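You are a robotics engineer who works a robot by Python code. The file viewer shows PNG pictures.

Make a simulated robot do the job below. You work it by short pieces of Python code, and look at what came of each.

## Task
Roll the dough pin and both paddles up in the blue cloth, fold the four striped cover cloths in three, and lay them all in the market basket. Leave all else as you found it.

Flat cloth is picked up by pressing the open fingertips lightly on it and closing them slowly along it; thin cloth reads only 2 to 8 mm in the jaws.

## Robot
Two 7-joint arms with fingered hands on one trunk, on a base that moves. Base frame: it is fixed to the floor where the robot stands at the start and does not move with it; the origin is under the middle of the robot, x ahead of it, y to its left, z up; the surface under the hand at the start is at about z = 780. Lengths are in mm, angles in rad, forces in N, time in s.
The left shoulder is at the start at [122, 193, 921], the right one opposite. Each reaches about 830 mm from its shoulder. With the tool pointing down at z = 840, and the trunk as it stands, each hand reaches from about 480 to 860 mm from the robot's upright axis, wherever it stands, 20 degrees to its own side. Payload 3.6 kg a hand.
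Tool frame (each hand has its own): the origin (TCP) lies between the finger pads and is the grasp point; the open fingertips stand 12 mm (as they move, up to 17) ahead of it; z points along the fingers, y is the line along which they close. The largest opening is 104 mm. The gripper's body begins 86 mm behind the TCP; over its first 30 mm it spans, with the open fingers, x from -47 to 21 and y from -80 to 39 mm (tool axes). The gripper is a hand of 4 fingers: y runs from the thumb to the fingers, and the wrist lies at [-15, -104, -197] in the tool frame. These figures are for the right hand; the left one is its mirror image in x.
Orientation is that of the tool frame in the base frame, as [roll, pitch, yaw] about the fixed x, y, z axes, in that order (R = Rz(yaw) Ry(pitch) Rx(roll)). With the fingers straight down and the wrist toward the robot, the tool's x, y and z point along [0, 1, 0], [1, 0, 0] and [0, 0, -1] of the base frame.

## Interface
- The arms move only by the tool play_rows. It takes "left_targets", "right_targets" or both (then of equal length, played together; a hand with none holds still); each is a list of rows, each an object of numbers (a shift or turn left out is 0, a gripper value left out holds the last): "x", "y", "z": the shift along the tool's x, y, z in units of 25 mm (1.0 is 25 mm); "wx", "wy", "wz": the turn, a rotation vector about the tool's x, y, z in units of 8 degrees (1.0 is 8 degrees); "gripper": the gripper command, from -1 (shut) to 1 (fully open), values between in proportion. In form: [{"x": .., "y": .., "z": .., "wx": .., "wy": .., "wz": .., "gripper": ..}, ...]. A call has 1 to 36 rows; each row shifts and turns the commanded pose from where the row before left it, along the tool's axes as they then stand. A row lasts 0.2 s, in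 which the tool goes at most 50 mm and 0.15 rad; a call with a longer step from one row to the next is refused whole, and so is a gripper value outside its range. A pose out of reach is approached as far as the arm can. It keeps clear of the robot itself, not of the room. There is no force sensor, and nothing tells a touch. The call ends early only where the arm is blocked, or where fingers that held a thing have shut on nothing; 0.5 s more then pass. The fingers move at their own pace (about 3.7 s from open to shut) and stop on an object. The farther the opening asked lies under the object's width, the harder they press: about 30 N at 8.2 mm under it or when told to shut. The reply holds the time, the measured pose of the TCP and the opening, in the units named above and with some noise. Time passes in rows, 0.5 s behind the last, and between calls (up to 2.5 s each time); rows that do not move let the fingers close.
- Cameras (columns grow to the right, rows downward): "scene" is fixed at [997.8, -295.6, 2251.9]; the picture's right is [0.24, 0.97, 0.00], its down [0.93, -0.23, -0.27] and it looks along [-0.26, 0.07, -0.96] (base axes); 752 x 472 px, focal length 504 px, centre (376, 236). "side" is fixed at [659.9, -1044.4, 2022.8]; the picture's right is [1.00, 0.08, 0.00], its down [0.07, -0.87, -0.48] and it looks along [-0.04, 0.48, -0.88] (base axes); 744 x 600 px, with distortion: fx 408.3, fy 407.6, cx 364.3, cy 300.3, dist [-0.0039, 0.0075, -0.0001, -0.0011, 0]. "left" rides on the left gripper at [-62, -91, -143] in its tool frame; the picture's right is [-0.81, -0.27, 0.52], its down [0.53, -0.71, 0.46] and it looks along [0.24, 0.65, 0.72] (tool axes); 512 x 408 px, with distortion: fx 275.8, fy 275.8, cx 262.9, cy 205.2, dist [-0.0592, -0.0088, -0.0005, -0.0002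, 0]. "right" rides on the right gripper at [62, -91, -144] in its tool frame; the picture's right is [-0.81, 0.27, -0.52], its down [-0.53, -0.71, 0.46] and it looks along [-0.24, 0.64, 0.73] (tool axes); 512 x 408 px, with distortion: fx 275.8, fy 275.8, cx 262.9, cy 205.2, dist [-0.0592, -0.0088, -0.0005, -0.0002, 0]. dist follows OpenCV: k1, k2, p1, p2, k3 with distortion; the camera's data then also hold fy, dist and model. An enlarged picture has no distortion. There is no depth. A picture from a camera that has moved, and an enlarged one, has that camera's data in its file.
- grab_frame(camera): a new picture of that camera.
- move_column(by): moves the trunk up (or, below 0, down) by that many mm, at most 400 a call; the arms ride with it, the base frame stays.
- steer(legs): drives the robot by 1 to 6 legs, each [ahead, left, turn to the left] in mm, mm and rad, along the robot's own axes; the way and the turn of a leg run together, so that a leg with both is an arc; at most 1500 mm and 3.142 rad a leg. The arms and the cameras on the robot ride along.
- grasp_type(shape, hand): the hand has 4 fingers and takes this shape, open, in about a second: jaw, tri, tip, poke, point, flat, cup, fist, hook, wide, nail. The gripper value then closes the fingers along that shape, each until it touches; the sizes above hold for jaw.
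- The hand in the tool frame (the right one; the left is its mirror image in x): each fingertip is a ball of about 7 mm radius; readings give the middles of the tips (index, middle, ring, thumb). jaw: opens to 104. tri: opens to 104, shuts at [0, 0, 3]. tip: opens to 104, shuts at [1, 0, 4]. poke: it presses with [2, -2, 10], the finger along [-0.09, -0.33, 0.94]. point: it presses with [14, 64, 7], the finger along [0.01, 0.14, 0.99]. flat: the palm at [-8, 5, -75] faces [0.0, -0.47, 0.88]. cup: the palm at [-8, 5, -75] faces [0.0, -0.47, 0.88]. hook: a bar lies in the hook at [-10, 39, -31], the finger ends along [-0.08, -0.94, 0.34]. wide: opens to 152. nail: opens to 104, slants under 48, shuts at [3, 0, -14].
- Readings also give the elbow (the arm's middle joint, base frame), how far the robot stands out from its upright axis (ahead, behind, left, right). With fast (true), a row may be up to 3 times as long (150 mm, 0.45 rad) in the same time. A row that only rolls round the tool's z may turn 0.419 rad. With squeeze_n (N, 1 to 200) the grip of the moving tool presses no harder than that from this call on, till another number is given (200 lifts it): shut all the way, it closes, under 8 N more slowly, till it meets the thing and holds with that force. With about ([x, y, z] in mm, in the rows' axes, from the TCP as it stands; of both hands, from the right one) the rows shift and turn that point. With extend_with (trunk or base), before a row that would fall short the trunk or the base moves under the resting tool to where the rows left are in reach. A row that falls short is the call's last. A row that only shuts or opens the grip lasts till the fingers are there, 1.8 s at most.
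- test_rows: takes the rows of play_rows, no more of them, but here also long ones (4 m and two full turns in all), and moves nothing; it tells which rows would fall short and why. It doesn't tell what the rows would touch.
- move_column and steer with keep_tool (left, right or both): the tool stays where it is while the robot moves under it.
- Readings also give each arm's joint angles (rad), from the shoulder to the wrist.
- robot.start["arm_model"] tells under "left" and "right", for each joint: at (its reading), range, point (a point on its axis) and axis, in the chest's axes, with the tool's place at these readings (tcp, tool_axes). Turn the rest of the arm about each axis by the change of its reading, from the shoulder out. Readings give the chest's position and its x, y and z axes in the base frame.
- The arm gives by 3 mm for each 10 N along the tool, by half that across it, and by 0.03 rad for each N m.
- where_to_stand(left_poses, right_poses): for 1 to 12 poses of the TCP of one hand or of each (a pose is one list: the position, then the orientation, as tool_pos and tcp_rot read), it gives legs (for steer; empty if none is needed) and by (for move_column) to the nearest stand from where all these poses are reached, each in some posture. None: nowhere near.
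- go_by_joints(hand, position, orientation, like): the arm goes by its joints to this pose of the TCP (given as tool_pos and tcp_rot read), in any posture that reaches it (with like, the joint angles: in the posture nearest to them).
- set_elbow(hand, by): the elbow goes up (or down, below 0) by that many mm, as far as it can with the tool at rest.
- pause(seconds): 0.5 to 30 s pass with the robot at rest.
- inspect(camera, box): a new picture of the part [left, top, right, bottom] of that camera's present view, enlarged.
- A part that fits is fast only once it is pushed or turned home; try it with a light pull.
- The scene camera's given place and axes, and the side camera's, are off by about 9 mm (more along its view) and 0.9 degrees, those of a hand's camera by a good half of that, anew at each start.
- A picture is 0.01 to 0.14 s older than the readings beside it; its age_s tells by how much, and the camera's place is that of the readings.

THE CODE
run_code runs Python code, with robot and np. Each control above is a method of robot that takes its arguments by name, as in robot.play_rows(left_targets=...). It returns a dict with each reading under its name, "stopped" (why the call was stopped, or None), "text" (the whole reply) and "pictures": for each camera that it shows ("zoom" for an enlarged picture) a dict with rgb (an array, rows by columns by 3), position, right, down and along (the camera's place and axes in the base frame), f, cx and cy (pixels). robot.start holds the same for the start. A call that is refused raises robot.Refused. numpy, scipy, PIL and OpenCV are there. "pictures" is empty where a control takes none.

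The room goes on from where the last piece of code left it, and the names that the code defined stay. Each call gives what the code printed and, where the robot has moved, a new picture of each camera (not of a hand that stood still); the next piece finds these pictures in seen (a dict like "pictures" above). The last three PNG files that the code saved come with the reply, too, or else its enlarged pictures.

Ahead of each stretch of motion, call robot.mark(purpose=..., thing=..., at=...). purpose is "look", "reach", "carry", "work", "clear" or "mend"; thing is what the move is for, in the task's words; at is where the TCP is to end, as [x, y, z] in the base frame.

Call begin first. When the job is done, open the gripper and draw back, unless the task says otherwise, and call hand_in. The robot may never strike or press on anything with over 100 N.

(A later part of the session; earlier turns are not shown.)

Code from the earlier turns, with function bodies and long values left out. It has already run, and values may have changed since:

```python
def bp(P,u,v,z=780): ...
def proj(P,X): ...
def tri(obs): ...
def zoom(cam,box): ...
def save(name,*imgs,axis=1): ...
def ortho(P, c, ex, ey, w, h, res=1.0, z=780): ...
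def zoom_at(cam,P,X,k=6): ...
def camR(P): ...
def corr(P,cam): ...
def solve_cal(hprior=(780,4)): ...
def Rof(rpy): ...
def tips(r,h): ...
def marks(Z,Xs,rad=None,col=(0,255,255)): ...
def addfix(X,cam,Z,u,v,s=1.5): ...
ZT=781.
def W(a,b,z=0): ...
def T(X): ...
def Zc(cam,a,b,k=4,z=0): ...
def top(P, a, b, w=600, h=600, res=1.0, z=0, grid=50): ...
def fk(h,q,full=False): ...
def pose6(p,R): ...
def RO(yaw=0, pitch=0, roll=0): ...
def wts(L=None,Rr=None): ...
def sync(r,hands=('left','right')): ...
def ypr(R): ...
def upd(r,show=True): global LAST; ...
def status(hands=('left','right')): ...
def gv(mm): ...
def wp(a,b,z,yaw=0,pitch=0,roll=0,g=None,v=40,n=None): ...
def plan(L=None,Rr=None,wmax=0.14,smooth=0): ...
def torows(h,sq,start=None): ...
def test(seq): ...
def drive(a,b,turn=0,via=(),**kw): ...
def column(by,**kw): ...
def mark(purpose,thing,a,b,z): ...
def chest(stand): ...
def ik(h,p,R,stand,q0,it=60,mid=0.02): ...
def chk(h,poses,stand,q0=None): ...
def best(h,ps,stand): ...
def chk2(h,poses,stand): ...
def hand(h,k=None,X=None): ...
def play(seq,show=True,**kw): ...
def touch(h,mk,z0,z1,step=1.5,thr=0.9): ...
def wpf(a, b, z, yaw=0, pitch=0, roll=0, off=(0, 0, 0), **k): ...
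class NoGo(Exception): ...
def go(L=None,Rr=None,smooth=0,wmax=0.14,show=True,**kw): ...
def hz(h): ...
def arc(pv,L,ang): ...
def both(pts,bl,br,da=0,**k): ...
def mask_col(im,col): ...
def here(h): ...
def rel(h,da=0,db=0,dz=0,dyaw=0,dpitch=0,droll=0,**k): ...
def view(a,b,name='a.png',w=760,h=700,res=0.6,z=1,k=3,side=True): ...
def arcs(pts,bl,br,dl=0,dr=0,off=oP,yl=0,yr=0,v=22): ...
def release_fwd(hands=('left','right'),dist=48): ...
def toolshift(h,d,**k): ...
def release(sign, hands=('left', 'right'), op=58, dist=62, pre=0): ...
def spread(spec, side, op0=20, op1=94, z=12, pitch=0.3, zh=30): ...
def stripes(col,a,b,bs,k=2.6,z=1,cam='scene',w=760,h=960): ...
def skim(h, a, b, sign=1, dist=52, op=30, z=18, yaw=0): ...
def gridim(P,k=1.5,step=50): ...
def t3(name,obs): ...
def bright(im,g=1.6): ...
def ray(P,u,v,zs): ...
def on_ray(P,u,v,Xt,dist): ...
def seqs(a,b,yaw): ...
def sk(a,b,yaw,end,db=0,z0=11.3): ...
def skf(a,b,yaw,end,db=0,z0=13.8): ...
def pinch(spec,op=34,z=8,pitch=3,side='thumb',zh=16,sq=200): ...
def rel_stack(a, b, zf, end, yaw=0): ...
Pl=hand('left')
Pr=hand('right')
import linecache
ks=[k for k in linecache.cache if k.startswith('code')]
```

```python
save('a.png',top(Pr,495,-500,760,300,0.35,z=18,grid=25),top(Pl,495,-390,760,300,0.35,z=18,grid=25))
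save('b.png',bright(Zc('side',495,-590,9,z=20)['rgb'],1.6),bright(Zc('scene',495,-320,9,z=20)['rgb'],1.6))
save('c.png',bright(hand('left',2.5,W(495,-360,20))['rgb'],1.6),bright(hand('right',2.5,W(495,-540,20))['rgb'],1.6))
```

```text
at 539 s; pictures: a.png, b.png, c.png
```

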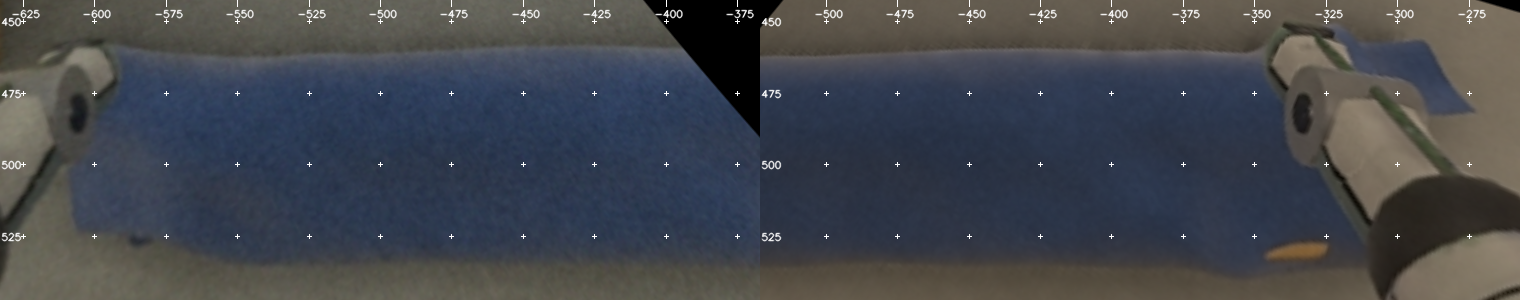

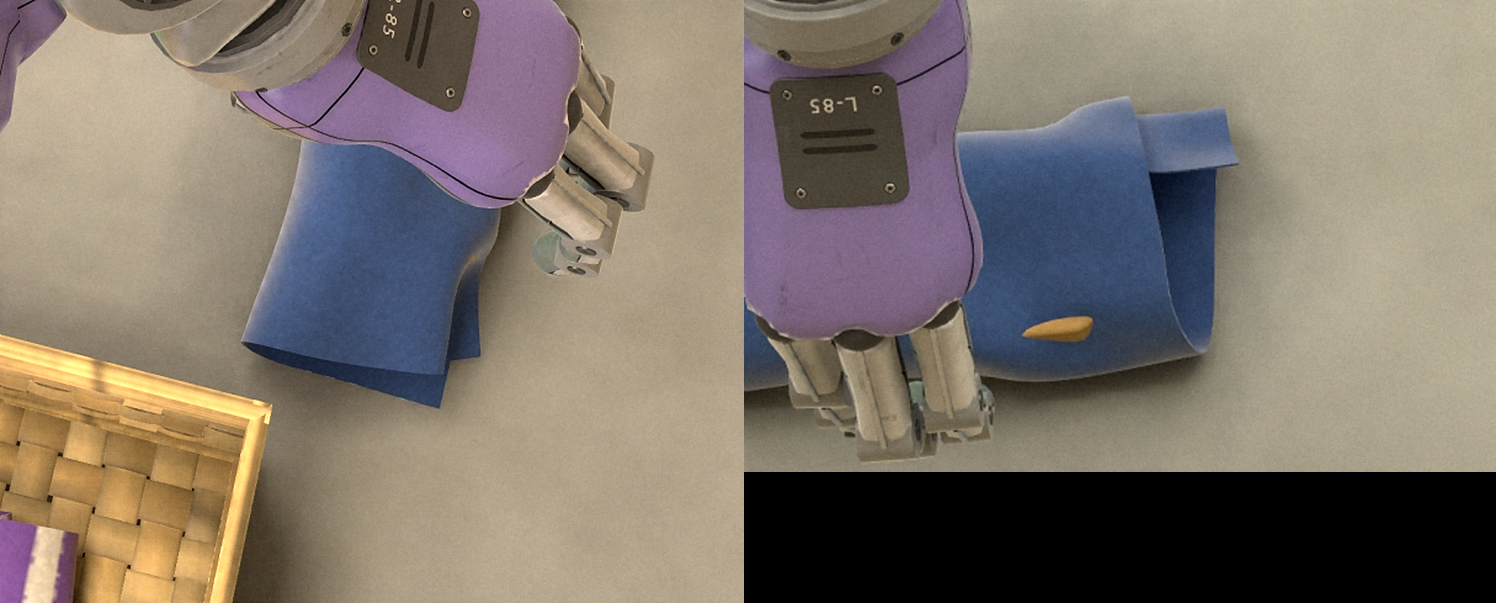

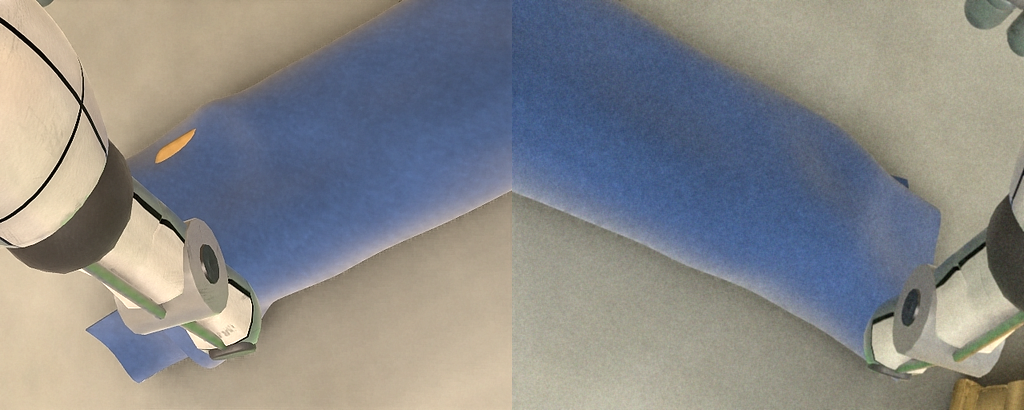

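```python
mark('reach','blue cloth roll',501,-360,17)
r=go([wp(499,-360,55,0,-3,g=92,v=22),wp(498,-360,17,0,-3.5,v=8)],[wp(497,-540.2,55,0,-3,g=84,v=22),wp(497,-540.2,17,0,-3.5,v=8)],smooth=1)
i1=Zc('side',495,-450,5,20)
r=go([wp(501,-360,16.5,0,-3.5,g=(84,55),n=6),wp(501,-360,16.5,0,-3.5,g=30,n=3)],[wp(498,-540.2,16,0,-3.5,g=(76,45),n=6),wp(498,-540.2,16,0,-3.5,g=25,n=3)],squeeze_n=10)
print(r['left_fingertips'],r['right_fingertips'])
save('a.png',i1,Zc('side',495,-450,5,20))
save('b.png',bright(hand('right')['rgb'],1.4),bright(hand('left')['rgb'],1.4))
```

```text
t 540.9 axis [-209.1 -454.4] turn -0.7 chest [-152.5 -459.7  362.4] bow 30.6 [-366.0, 170.0]
  left [ 497.6 -360.6   17.4] ypr [ 0.1 -3.5 -0. ] err [-0.4 -0.6  0.4] open 93.4 tipz [10.3 10.6 13.8 17.6] elbow [ 155. -203.  245.] q [1.72, 0.3, -1.23, 0.95, 0.78, -1.06, 0.71]
  right [ 496.6 -540.    17. ] ypr [-0.2 -3.5  0. ] err [-0.4  0.2  0. ] open 85.8 tipz [ 9.5  9.7 13.8 17.1] elbow [ 158. -702.  259.] q [1.78, 0.24, -1.37, 0.9, 0.85, -1.02, 0.77]
t 545.9 axis [-209.1 -454.4] turn -0.7 chest [-152.4 -459.6  362.3] bow 30.6 [-366.0, 170.0]
  left [ 500.8 -359.5   16.5] ypr [-0.  -3.5  0. ] err [-0.2  0.5  0. ] open 38.3 tipz [10.7 11.2 14.8 15.2] elbow [ 155. -207.  246.] q [1.72, 0.29, -1.23, 0.92, 0.78, -1.05, 0.7]
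  right [ 497.8 -540.6   15.6] ypr [-0.  -3.4 -0. ] err [-0.2 -0.4 -0.4] open 35.1 tipz [10.3 10.  13.1 14.6] elbow [ 158. -701.  258.] q [1.78, 0.23, -1.37, 0.89, 0.85, -1.01, 0.76]
[[-5.8, 27.2, 4.1], [11.3, 27.7, 3.6], [27.8, 27.8, 0.0], [0.2, -24.5, 2.8]] [[5.7, 23.2, 3.9], [-10.8, 21.4, 4.3], [-27.4, 21.8, 1.2], [0.3, -29.5, 2.8]]
at 546 s; pictures: scene, right, left, side, a.png, b.png
```

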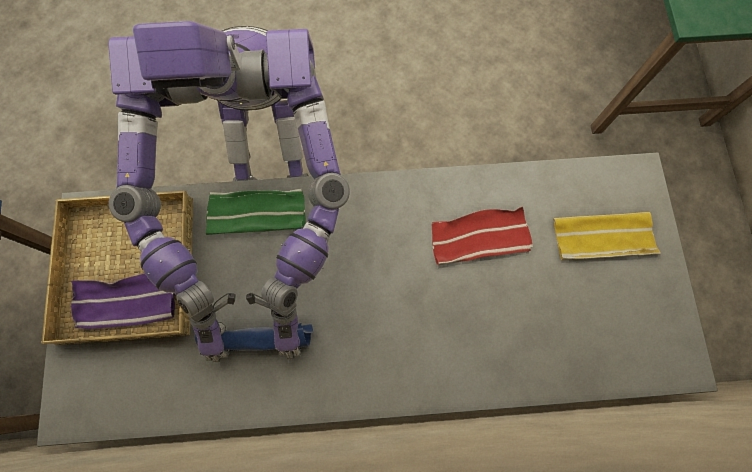

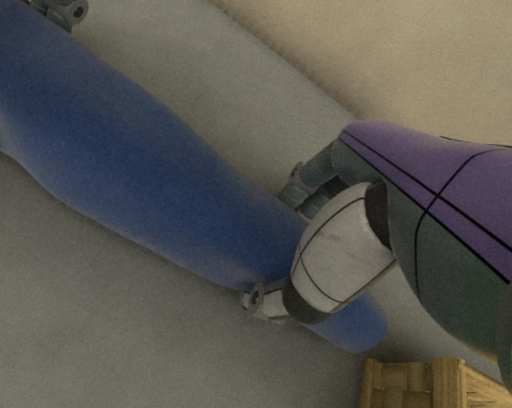

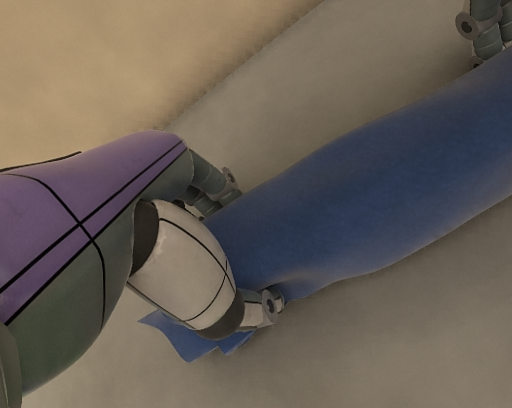

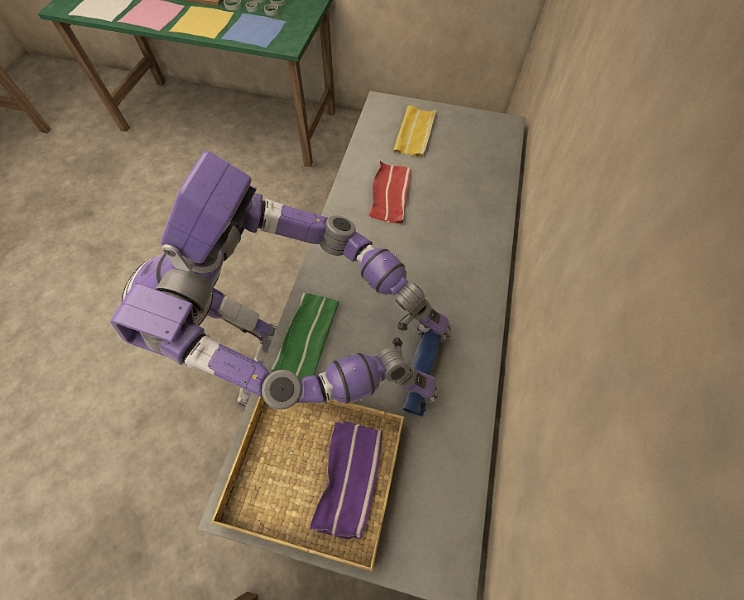

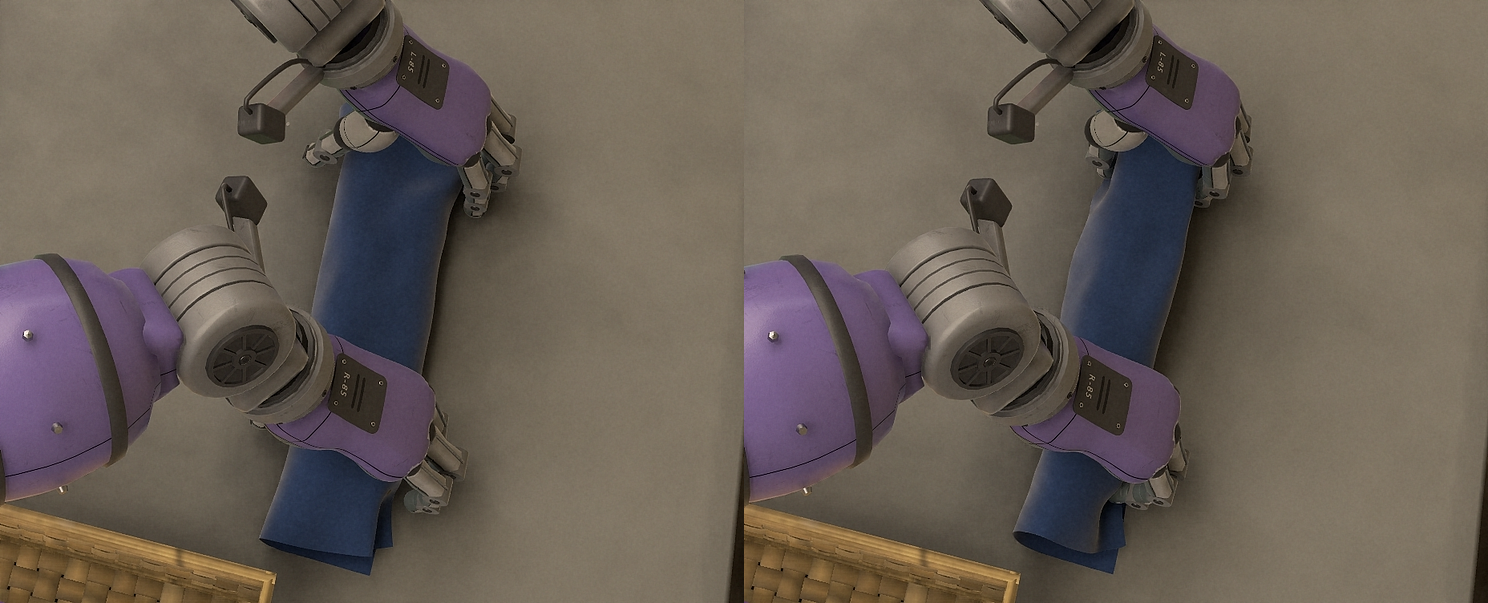

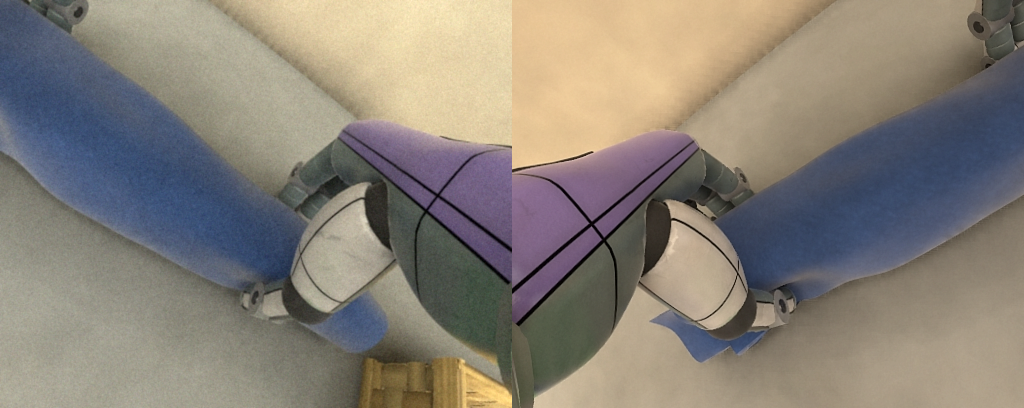

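```python
mark('carry','blue cloth roll',172,-741,25)
r=go([wp(501,-360,36,0,-1,v=5)],[wp(498,-540.2,35.5,0,-1,v=5)])
print(r['left_fingertips'],r['right_fingertips'])
save('a.png',bright(Zc('side',495,-450,5,35)['rgb'],1.4),bright(Zc('scene',495,-450,4.5,35)['rgb'],1.4))
save('b.png',bright(hand('right')['rgb'],1.4),bright(hand('left')['rgb'],1.4))
save('c.png',bright(corr(zoom('right',[0,0,160,128]),'right')['rgb'],1.5),bright(corr(zoom('left',[352,0,512,128]),'left')['rgb'],1.5))
```

```text
t 547.4 axis [-209.1 -454.4] turn -0.7 chest [-152.3 -459.6  362.7] bow 30.6 [-366.0, 170.0]
  left [ 500.6 -360.1   35.8] ypr [-0.1 -1.  -0.2] err [-0.4 -0.1 -0.2] open 37.1 tipz [31.5 30.7 35.2 34.4] elbow [ 154. -192.  253.] q [1.74, 0.34, -1.26, 1.03, 0.77, -1.06, 0.76]
  right [ 498.2 -540.8   35.4] ypr [ 0.2 -1.2 -0.2] err [ 0.2 -0.6 -0.1] open 34.8 tipz [31.  30.7 33.9 33.4] elbow [ 158. -714.  268.] q [1.81, 0.28, -1.4, 0.98, 0.84, -1.02, 0.82]
[[-5.2, 25.8, 3.9], [10.5, 26.5, 4.6], [27.8, 27.8, 0.0], [0.1, -22.2, 1.8]] [[5.7, 23.2, 3.9], [-10.8, 21.4, 4.3], [-27.4, 21.8, 1.2], [1.2, -27.2, 2.6]]
at 548 s; pictures: scene, right, left, side, a.png, b.png, c.png
```

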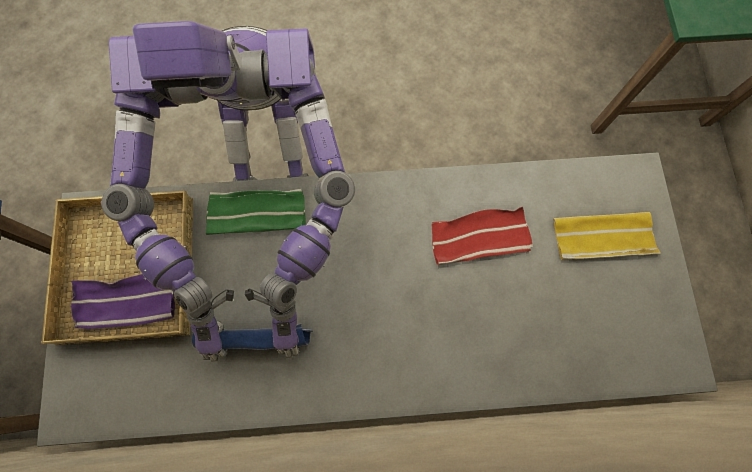

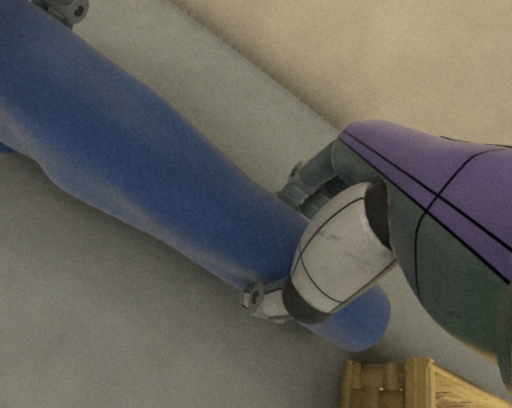

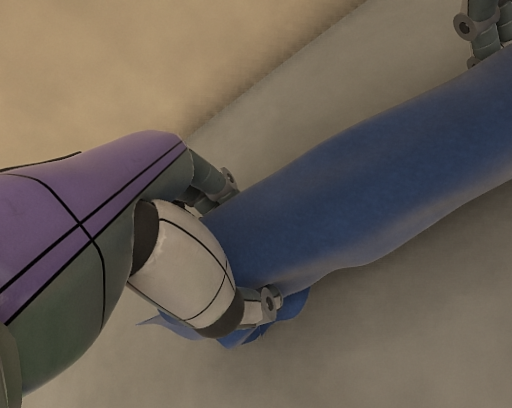

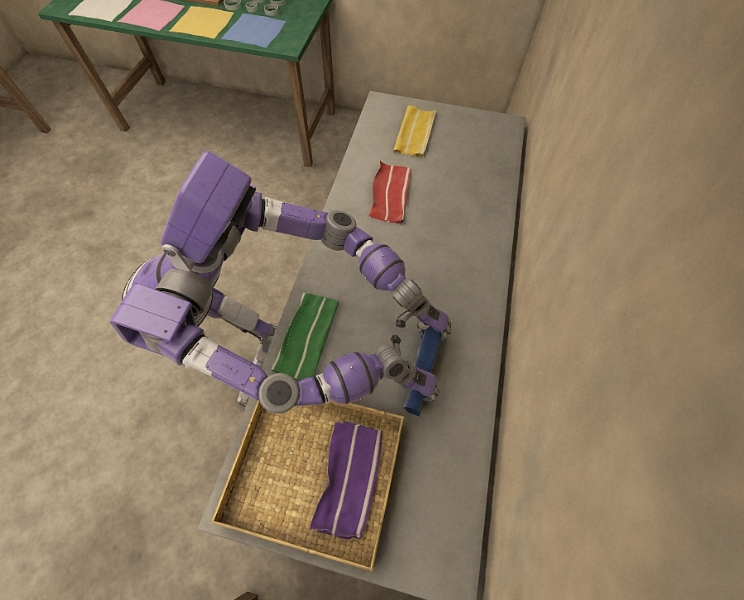

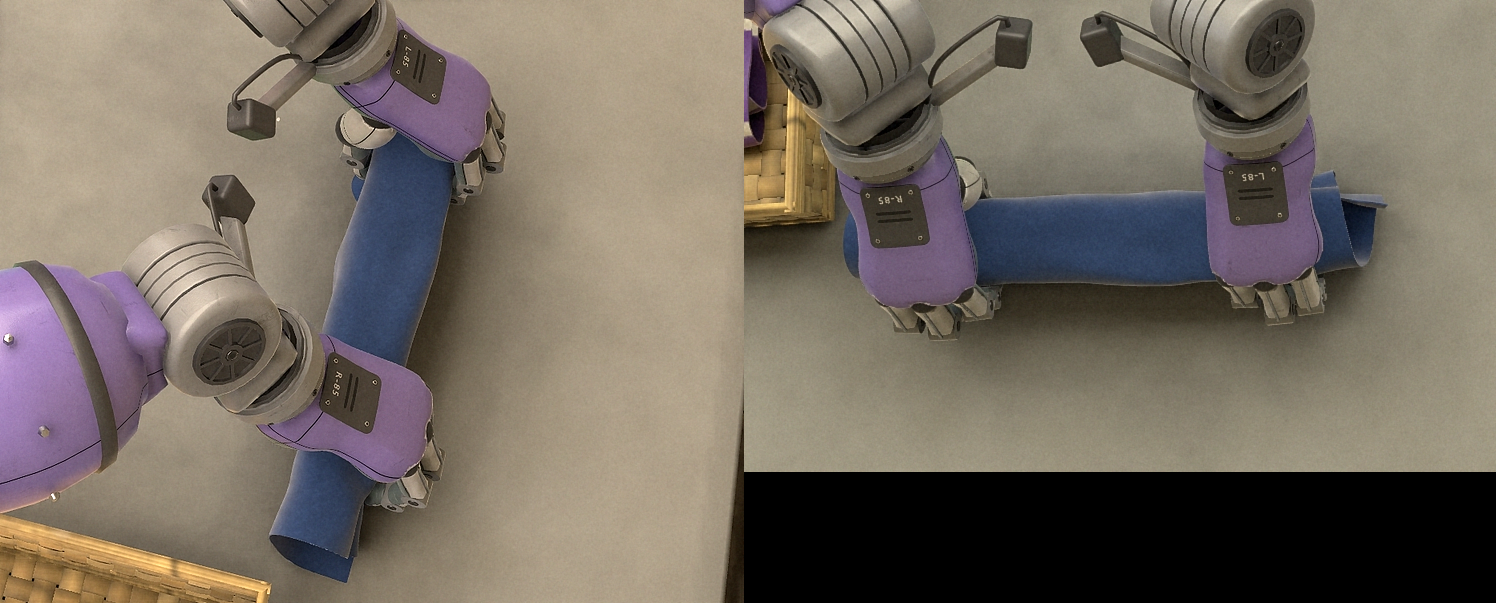

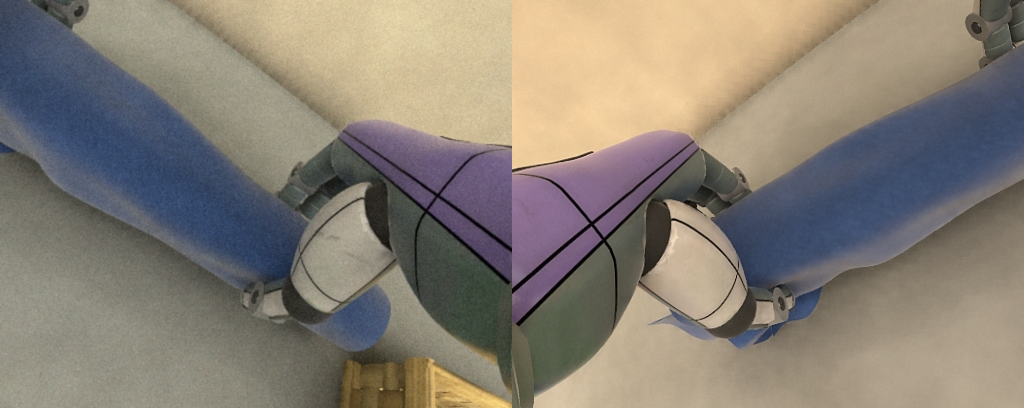

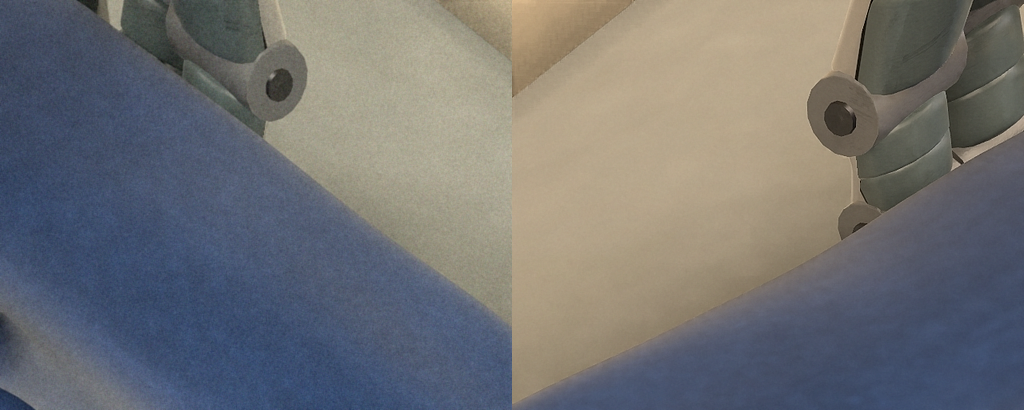

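```python
bl,br=-364.3,-544.5
r=go([wp(494,-360,72,0,6,v=12),wp(440,-362,138,0,16,v=22),wp(345,bl,165,0,24,v=24)],[wp(492,-540.2,71.5,0,6,v=12),wp(439,-542.2,137.5,0,16,v=22),wp(345,br,164.5,0,24,v=24)],smooth=2,wmax=0.08)
print(r['left_fingertips'],r['right_fingertips'])
save('a.png',bright(Zc('side',345,-450,4.5,150)['rgb'],1.4),bright(Zc('scene',345,-450,4,150)['rgb'],1.4))
save('b.png',bright(hand('right')['rgb'],1.4),bright(hand('left')['rgb'],1.4))
```

```text
t 552.5 axis [-209.1 -454.4] turn -0.7 chest [-152.2 -459.6  363. ] bow 30.6 [-366.0, 170.0]
  left [ 344.3 -363.8  164.5] ypr [ 0.2 23.7 -0.1] err [-0.7  0.5 -0.5] open 35.1 tipz [171.  170.5 175.1 153.9] elbow [ 93. -74. 255.] q [1.66, 0.76, -1.25, 2.23, 0.28, -1.52, 1.32]
  right [ 344.8 -544.6  164.7] ypr [ 0.3 23.9 -0.2] err [-0.2 -0.1  0.2] open 34.2 tipz [170.5 169.5 172.5 151.2] elbow [ 103. -841.  280.] q [1.8, 0.73, -1.41, 2.2, 0.31, -1.5, 1.42]
[[-5.9, 24.8, 3.8], [11.1, 24.4, 4.1], [27.1, 26.1, -0.2], [-0.3, -21.3, 2.2]] [[5.7, 23.2, 3.9], [-10.8, 21.4, 4.3], [-27.4, 21.8, 1.2], [0.5, -26.4, 3.1]]
at 553 s; pictures: scene, right, left, side, a.png, b.png
```

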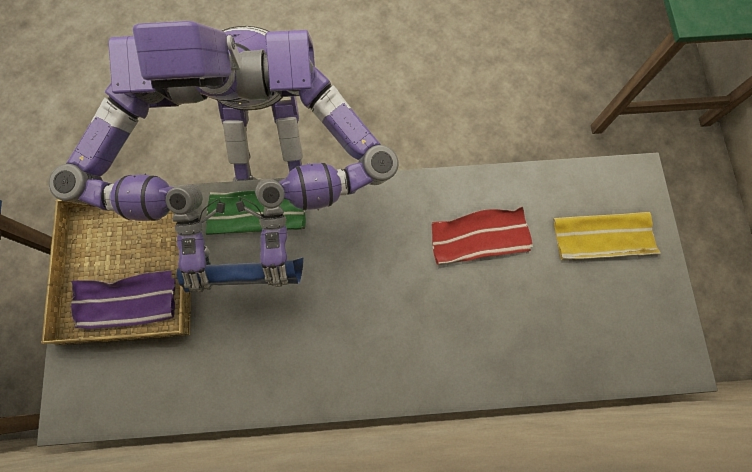

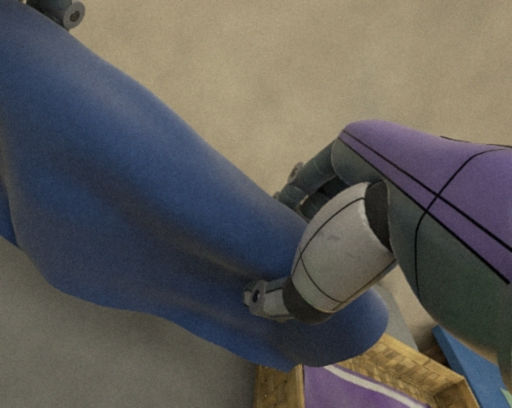

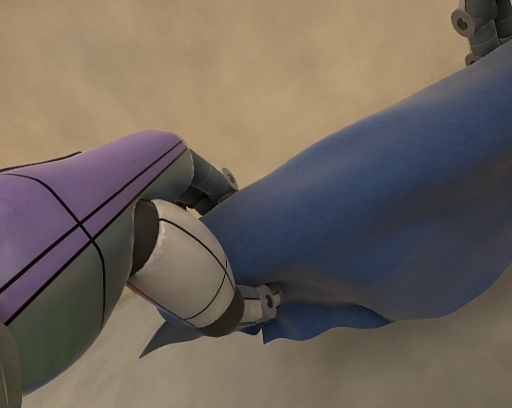

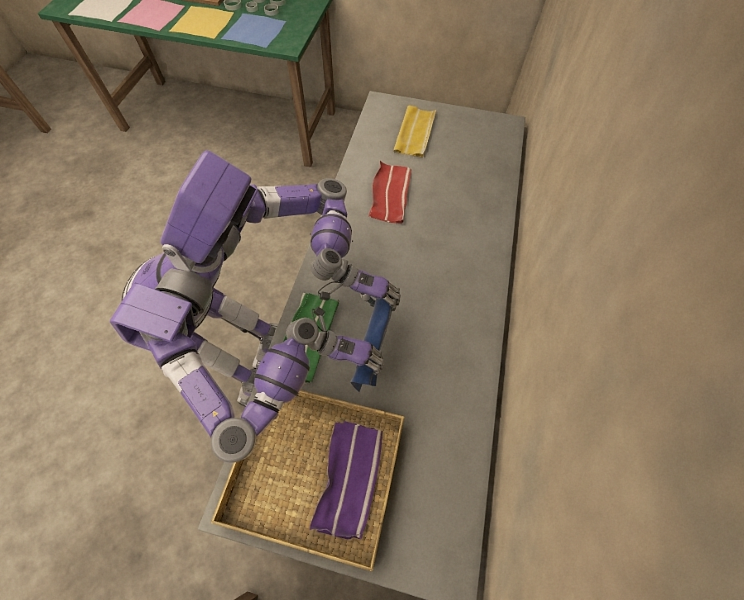

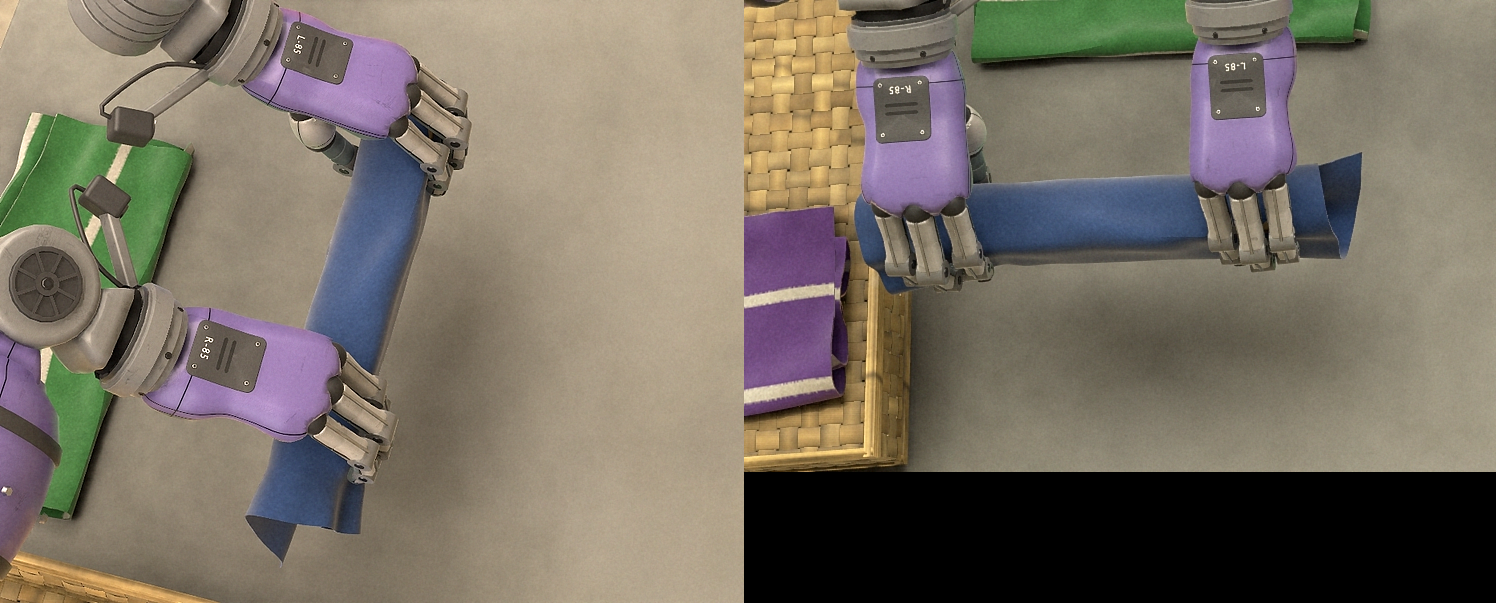

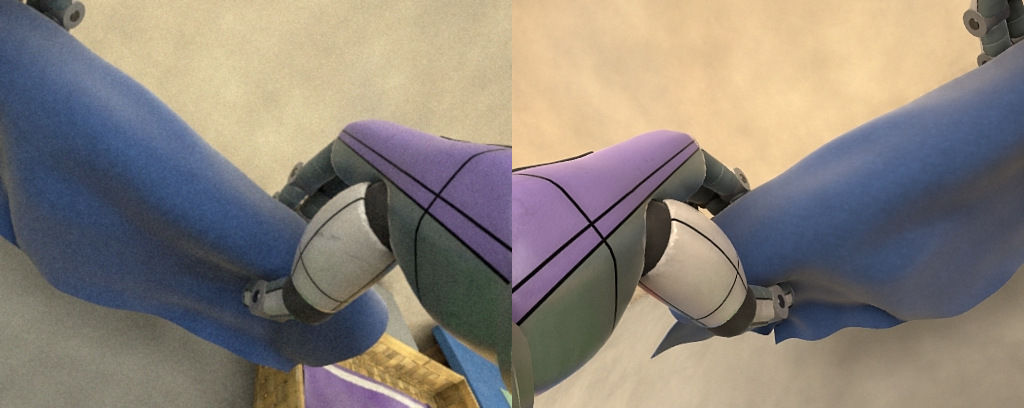

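```python
Pl=hand('left');Pr=hand('right');Ps=Zc('side',345,-450,4.5,150);Pc=Zc('scene',345,-450,4,150)
t3('left corner',[(Pl,140,358),(Pc,1362-744,153)])
t3('right corner',[(Pr,293,370),(Ps,283,563)])
def onA(P,u,v,a):
    X0=T(bp(P,u,v,ZT+0)); X1=T(bp(P,u,v,ZT+100)); s=(a-X0[0])/(X1[0]-X0[0]); return X0+(X1-X0)*s
try:
  for a in (320,335,350):
    print(a,onA(Pr,60,290,a).round(),onA(Pr,160,317,a).round(),onA(Pl,460,310,a).round(),onA(Pl,390,323,a).round(),onA(Pl,263,343,a).round())
except Exception as e: print(e)
save('a.png',top(Pc,345,-450,800,300,0.5,z=165,grid=25),top(Ps,345,-450,800,300,0.5,z=165,grid=25),axis=0)
```

```text
left corner [ 304.  -286.5  174.4] [np.float64(1.0261146301512527), np.float64(1.0261146301511774)]
right corner [ 325.9 -614.6   97. ] [np.float64(0.5755103935754269), np.float64(0.5755103935752606)]
320 [ 320. -445.   72.] [ 320. -507.   94.] [ 320. -452.   69.] [ 320. -411.   90.] [ 320. -338.  125.]
335 [ 335. -440.   49.] [ 335. -511.   74.] [ 335. -456.   44.] [ 335. -409.   67.] [ 335. -327.  107.]
350 [ 350. -436.   25.] [ 350. -514.   53.] [ 350. -459.   18.] [ 350. -407.   44.] [ 350. -315.   89.]
at 556 s; pictures: a.png
```

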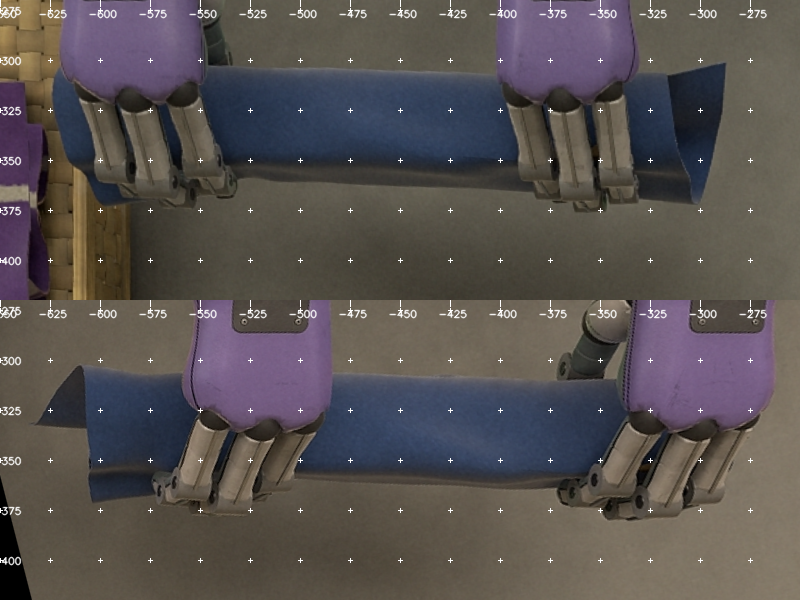

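```python
r=go([wp(345,bl,190,0,28,v=13)],[wp(345,br,189.5,0,28,v=13)],wmax=0.06,show=False)
r=drive(-281,-824,0)
print(r['left_fingertips'],r['right_fingertips'])
Pl=hand('left');Pr=hand('right');Ps=Zc('side',270,-831,3,100);Pc=Zc('scene',270,-831,3,100)
save('a.png',Ps,Pc)
save('b.png',bright(Pr['rgb'],1.4),bright(Pl['rgb'],1.4))
```

```text
t 571.9 axis [-280.3 -820.6] turn -0.1 chest [-222.1 -823.1  361.7] bow 30.7 [-366.0, 170.0]
  left [ 273.7 -722.8  189.7] ypr [ 0.9 28.1 -0.2] err [0. 0. 0.] open 35.1 tipz [198.5 198.1 202.1 178.1] elbow [  21. -433.  262.] q [1.69, 0.77, -1.25, 2.27, 0.24, -1.54, 1.34]
  right [ 276.1 -903.2  189.6] ypr [ 0.5 27.8  0. ] err [0. 0. 0.] open 33.9 tipz [196.4 195.8 198.7 174.5] elbow [   38. -1202.   289.] q [1.84, 0.73, -1.41, 2.24, 0.28, -1.53, 1.43]
[[-6.0, 24.2, 3.0], [11.1, 24.1, 3.3], [26.6, 24.9, -0.8], [0.0, -20.0, 2.5]] [[6.7, 21.4, 3.6], [-10.8, 21.4, 4.3], [-27.4, 21.8, 1.2], [0.5, -26.4, 3.1]]
at 572 s; pictures: scene, right, left, side, a.png, b.png
```

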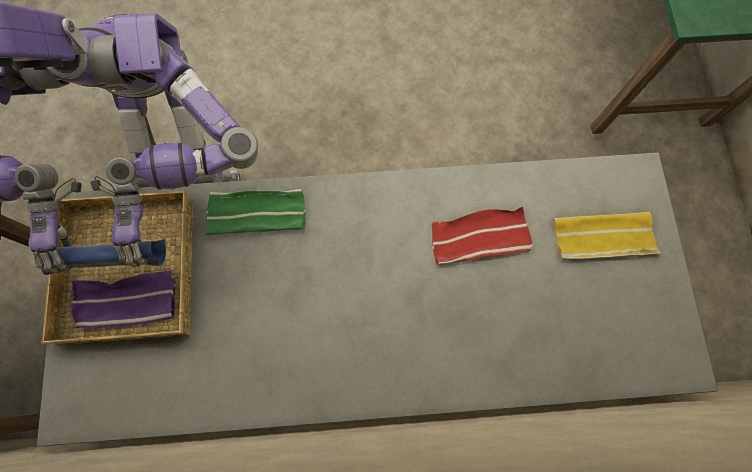

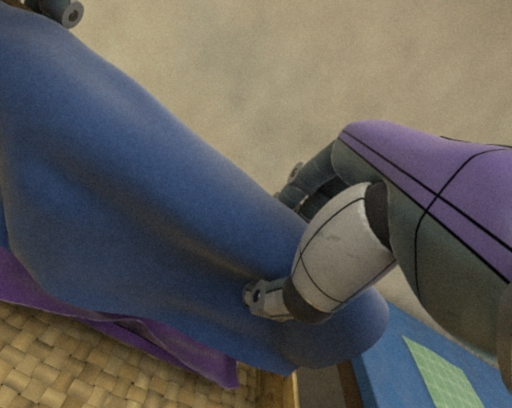

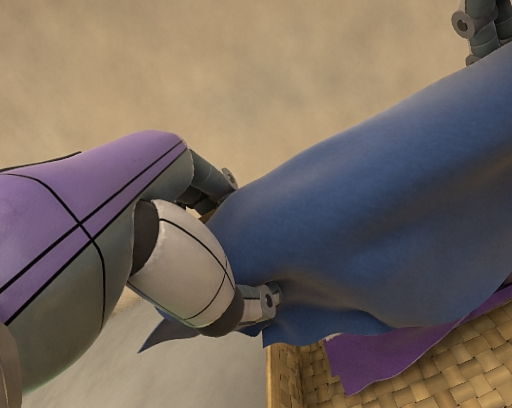

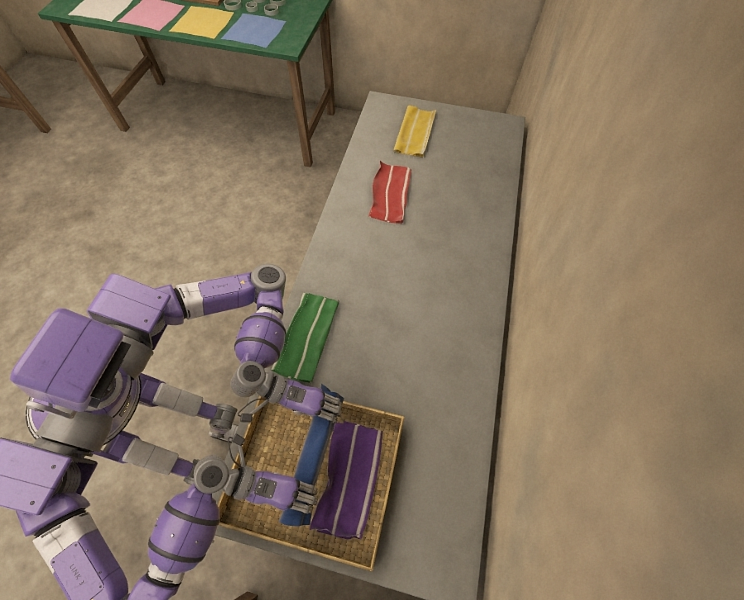

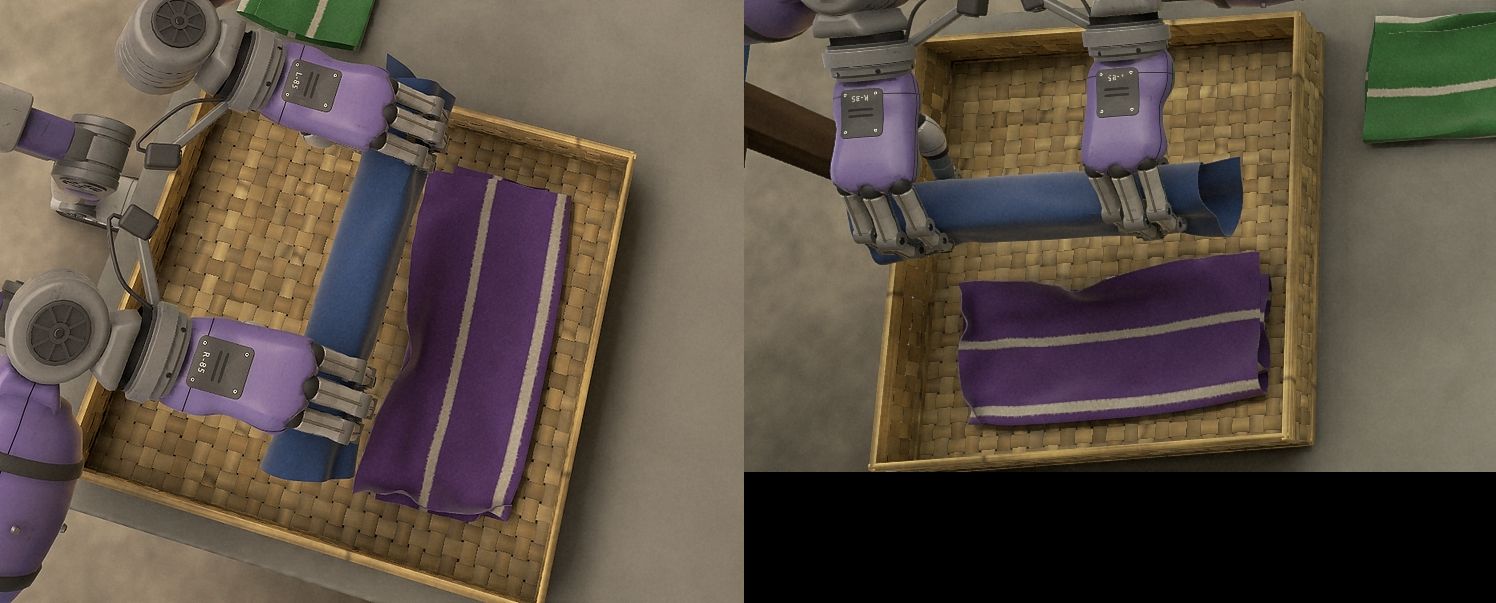

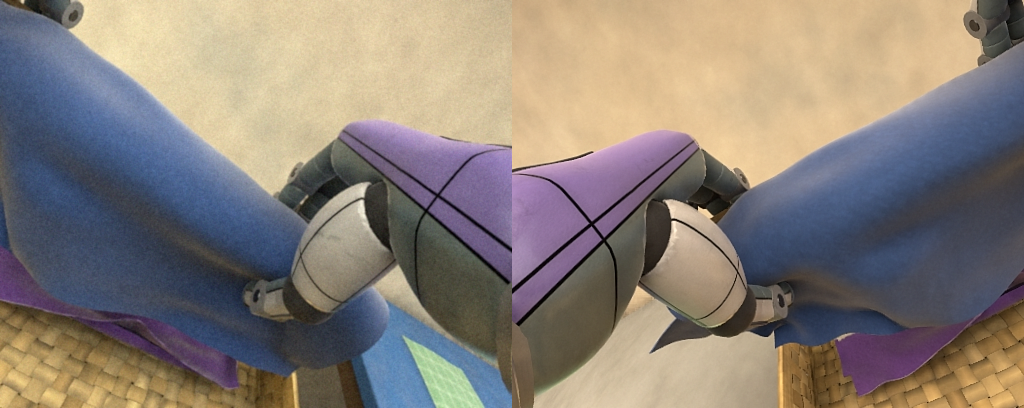

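```python
bl,br=-742.6,-923.0
pts=[(276,140,32,dict(v=18)),(274,104,35,dict(v=14)),(262,86,36,dict(v=9)),(238,68.5,37),(214,56,35),(198,58.5,35)]
r=go(*both(pts,bl,br,0,v=8),smooth=1,wmax=0.07)
print(r['left_fingertips'],r['right_fingertips'])
Pl=hand('left');Pr=hand('right');Ps=Zc('side',220,-831,3.5,40);Pc=Zc('scene',220,-831,3.5,40)
save('a.png',Ps,Pc)
save('b.png',bright(Pr['rgb'],1.4),bright(Pl['rgb'],1.4))
```

```text
t 579.1 axis [-280.4 -820.7] turn -0.1 chest [-222.1 -823.   361.6] bow 30.7 [-366.0, 170.0]
  left [ 197.6 -742.6   58.9] ypr [ 0.2 35.1 -0.3] err [-0.4  0.   0.4] open 34.2 tipz [70.4 68.8 73.8 45.4] elbow [ -29. -440.  175.] q [1.31, 0.75, -1.53, 2.31, -0.45, -1.55, 1.55]
  right [ 197.7 -923.2   58.4] ypr [ 0.2 34.8 -0. ] err [-0.3 -0.2 -0.1] open 33.6 tipz [67.7 67.1 69.9 41.3] elbow [  -22. -1224.   206.] q [1.45, 0.82, -1.67, 2.34, -0.42, -1.54, 1.66]
[[-6.0, 24.2, 3.0], [11.5, 22.2, 3.4], [26.6, 24.9, -0.8], [0.0, -20.0, 2.5]] [[6.7, 21.4, 3.6], [-10.8, 21.4, 4.3], [-27.4, 21.8, 1.2], [0.0, -25.6, 3.0]]
at 579 s; pictures: scene, right, left, side, a.png, b.png
```

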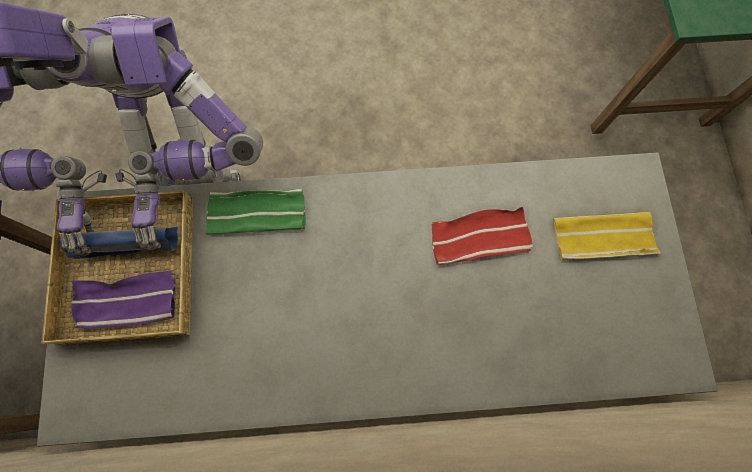

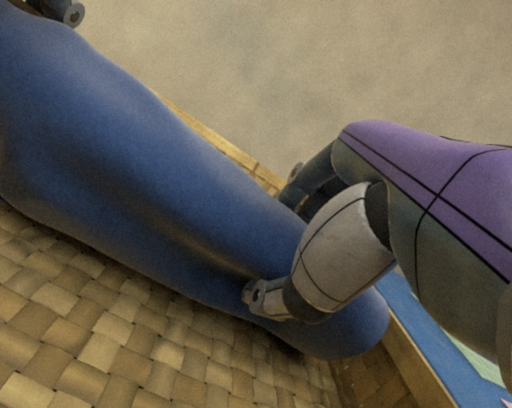

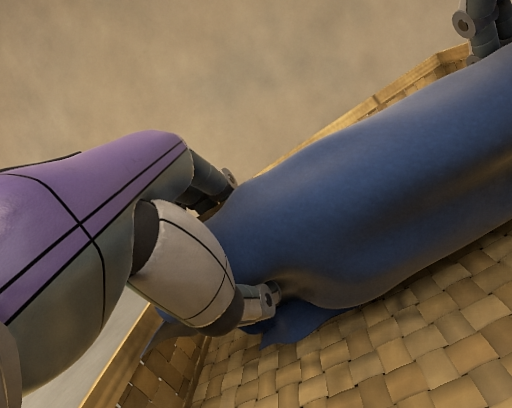

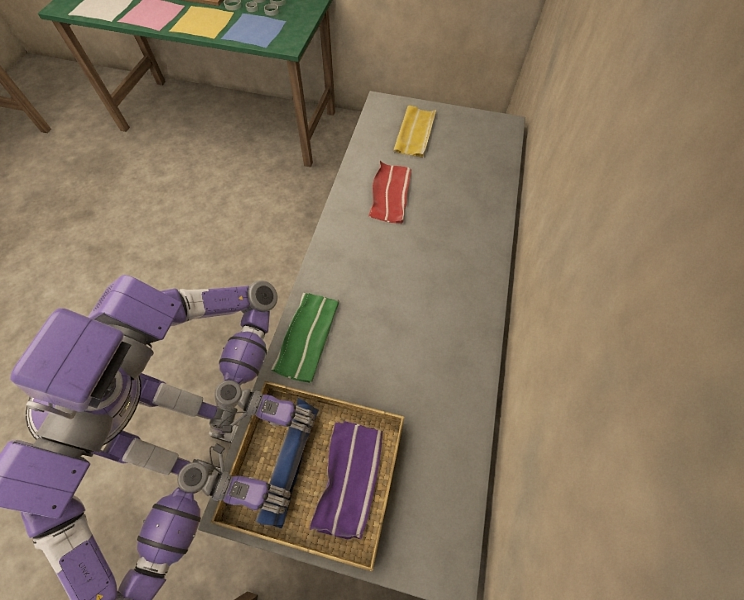

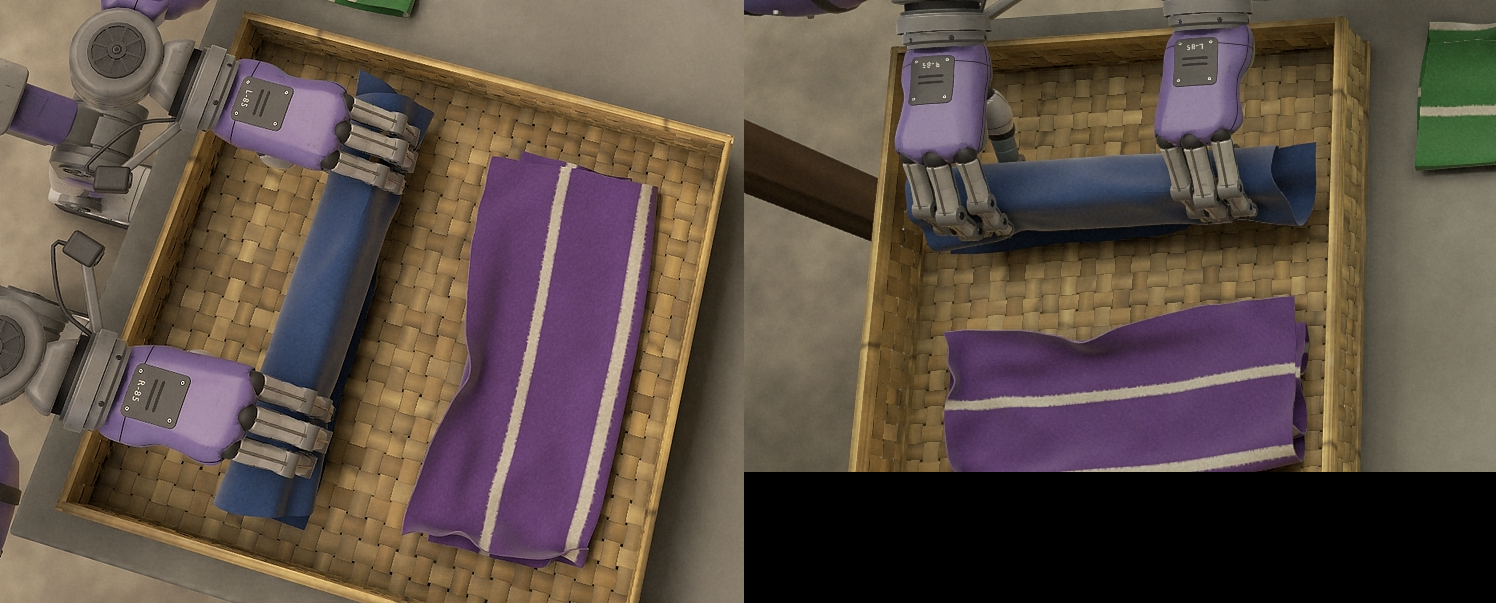

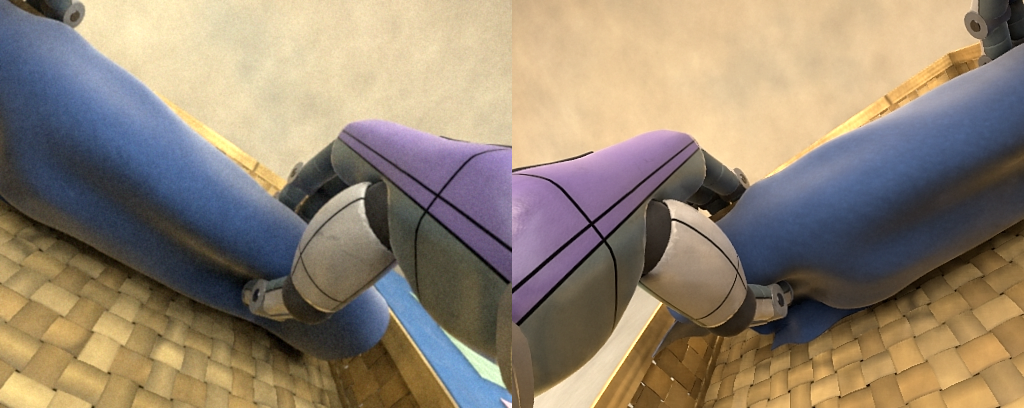

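```python
pts=[(185,55,33),(177,46,27),(174,34.5,14),(174,24.5,0)]
r=go(*both(pts,bl,br,0,v=6),smooth=1,wmax=0.08)
print(r['left_fingertips'],r['right_fingertips'])
Pl=hand('left');Pr=hand('right');Ps=Zc('side',180,-831,4,30);Pc=Zc('scene',180,-831,4,30)
save('a.png',Ps,Pc)
save('b.png',bright(Pr['rgb'],1.4),bright(Pl['rgb'],1.4))
```

```text
t 584.4 axis [-280.4 -820.7] turn -0.1 chest [-222.3 -823.   361.9] bow 30.7 [-366.0, 170.0]
  left [ 174.2 -742.6   25.4] ypr [-0.   0.1 -0. ] err [0.2 0.  0.9] open 34.2 tipz [22.4 21.8 25.4 23.5] elbow [   0. -447.  201.] q [1.44, 0.72, -1.32, 2.22, 0.42, -1.58, 1.37]
  right [ 173.7 -922.7   25.1] ypr [ 0.2 -0.   0.2] err [-0.3  0.3  0.6] open 33.9 tipz [21.5 20.8 23.8 21.6] elbow [    3. -1220.   236.] q [1.59, 0.8, -1.48, 2.25, 0.47, -1.48, 1.46]
[[-6.0, 24.2, 3.0], [11.2, 22.9, 3.6], [28.1, 23.7, 0.0], [0.1, -18.7, 1.9]] [[6.7, 21.4, 3.6], [-10.8, 21.4, 4.3], [-27.4, 21.8, 1.2], [1.2, -27.0, 3.5]]
at 584 s; pictures: scene, right, left, side, a.png, b.png
```

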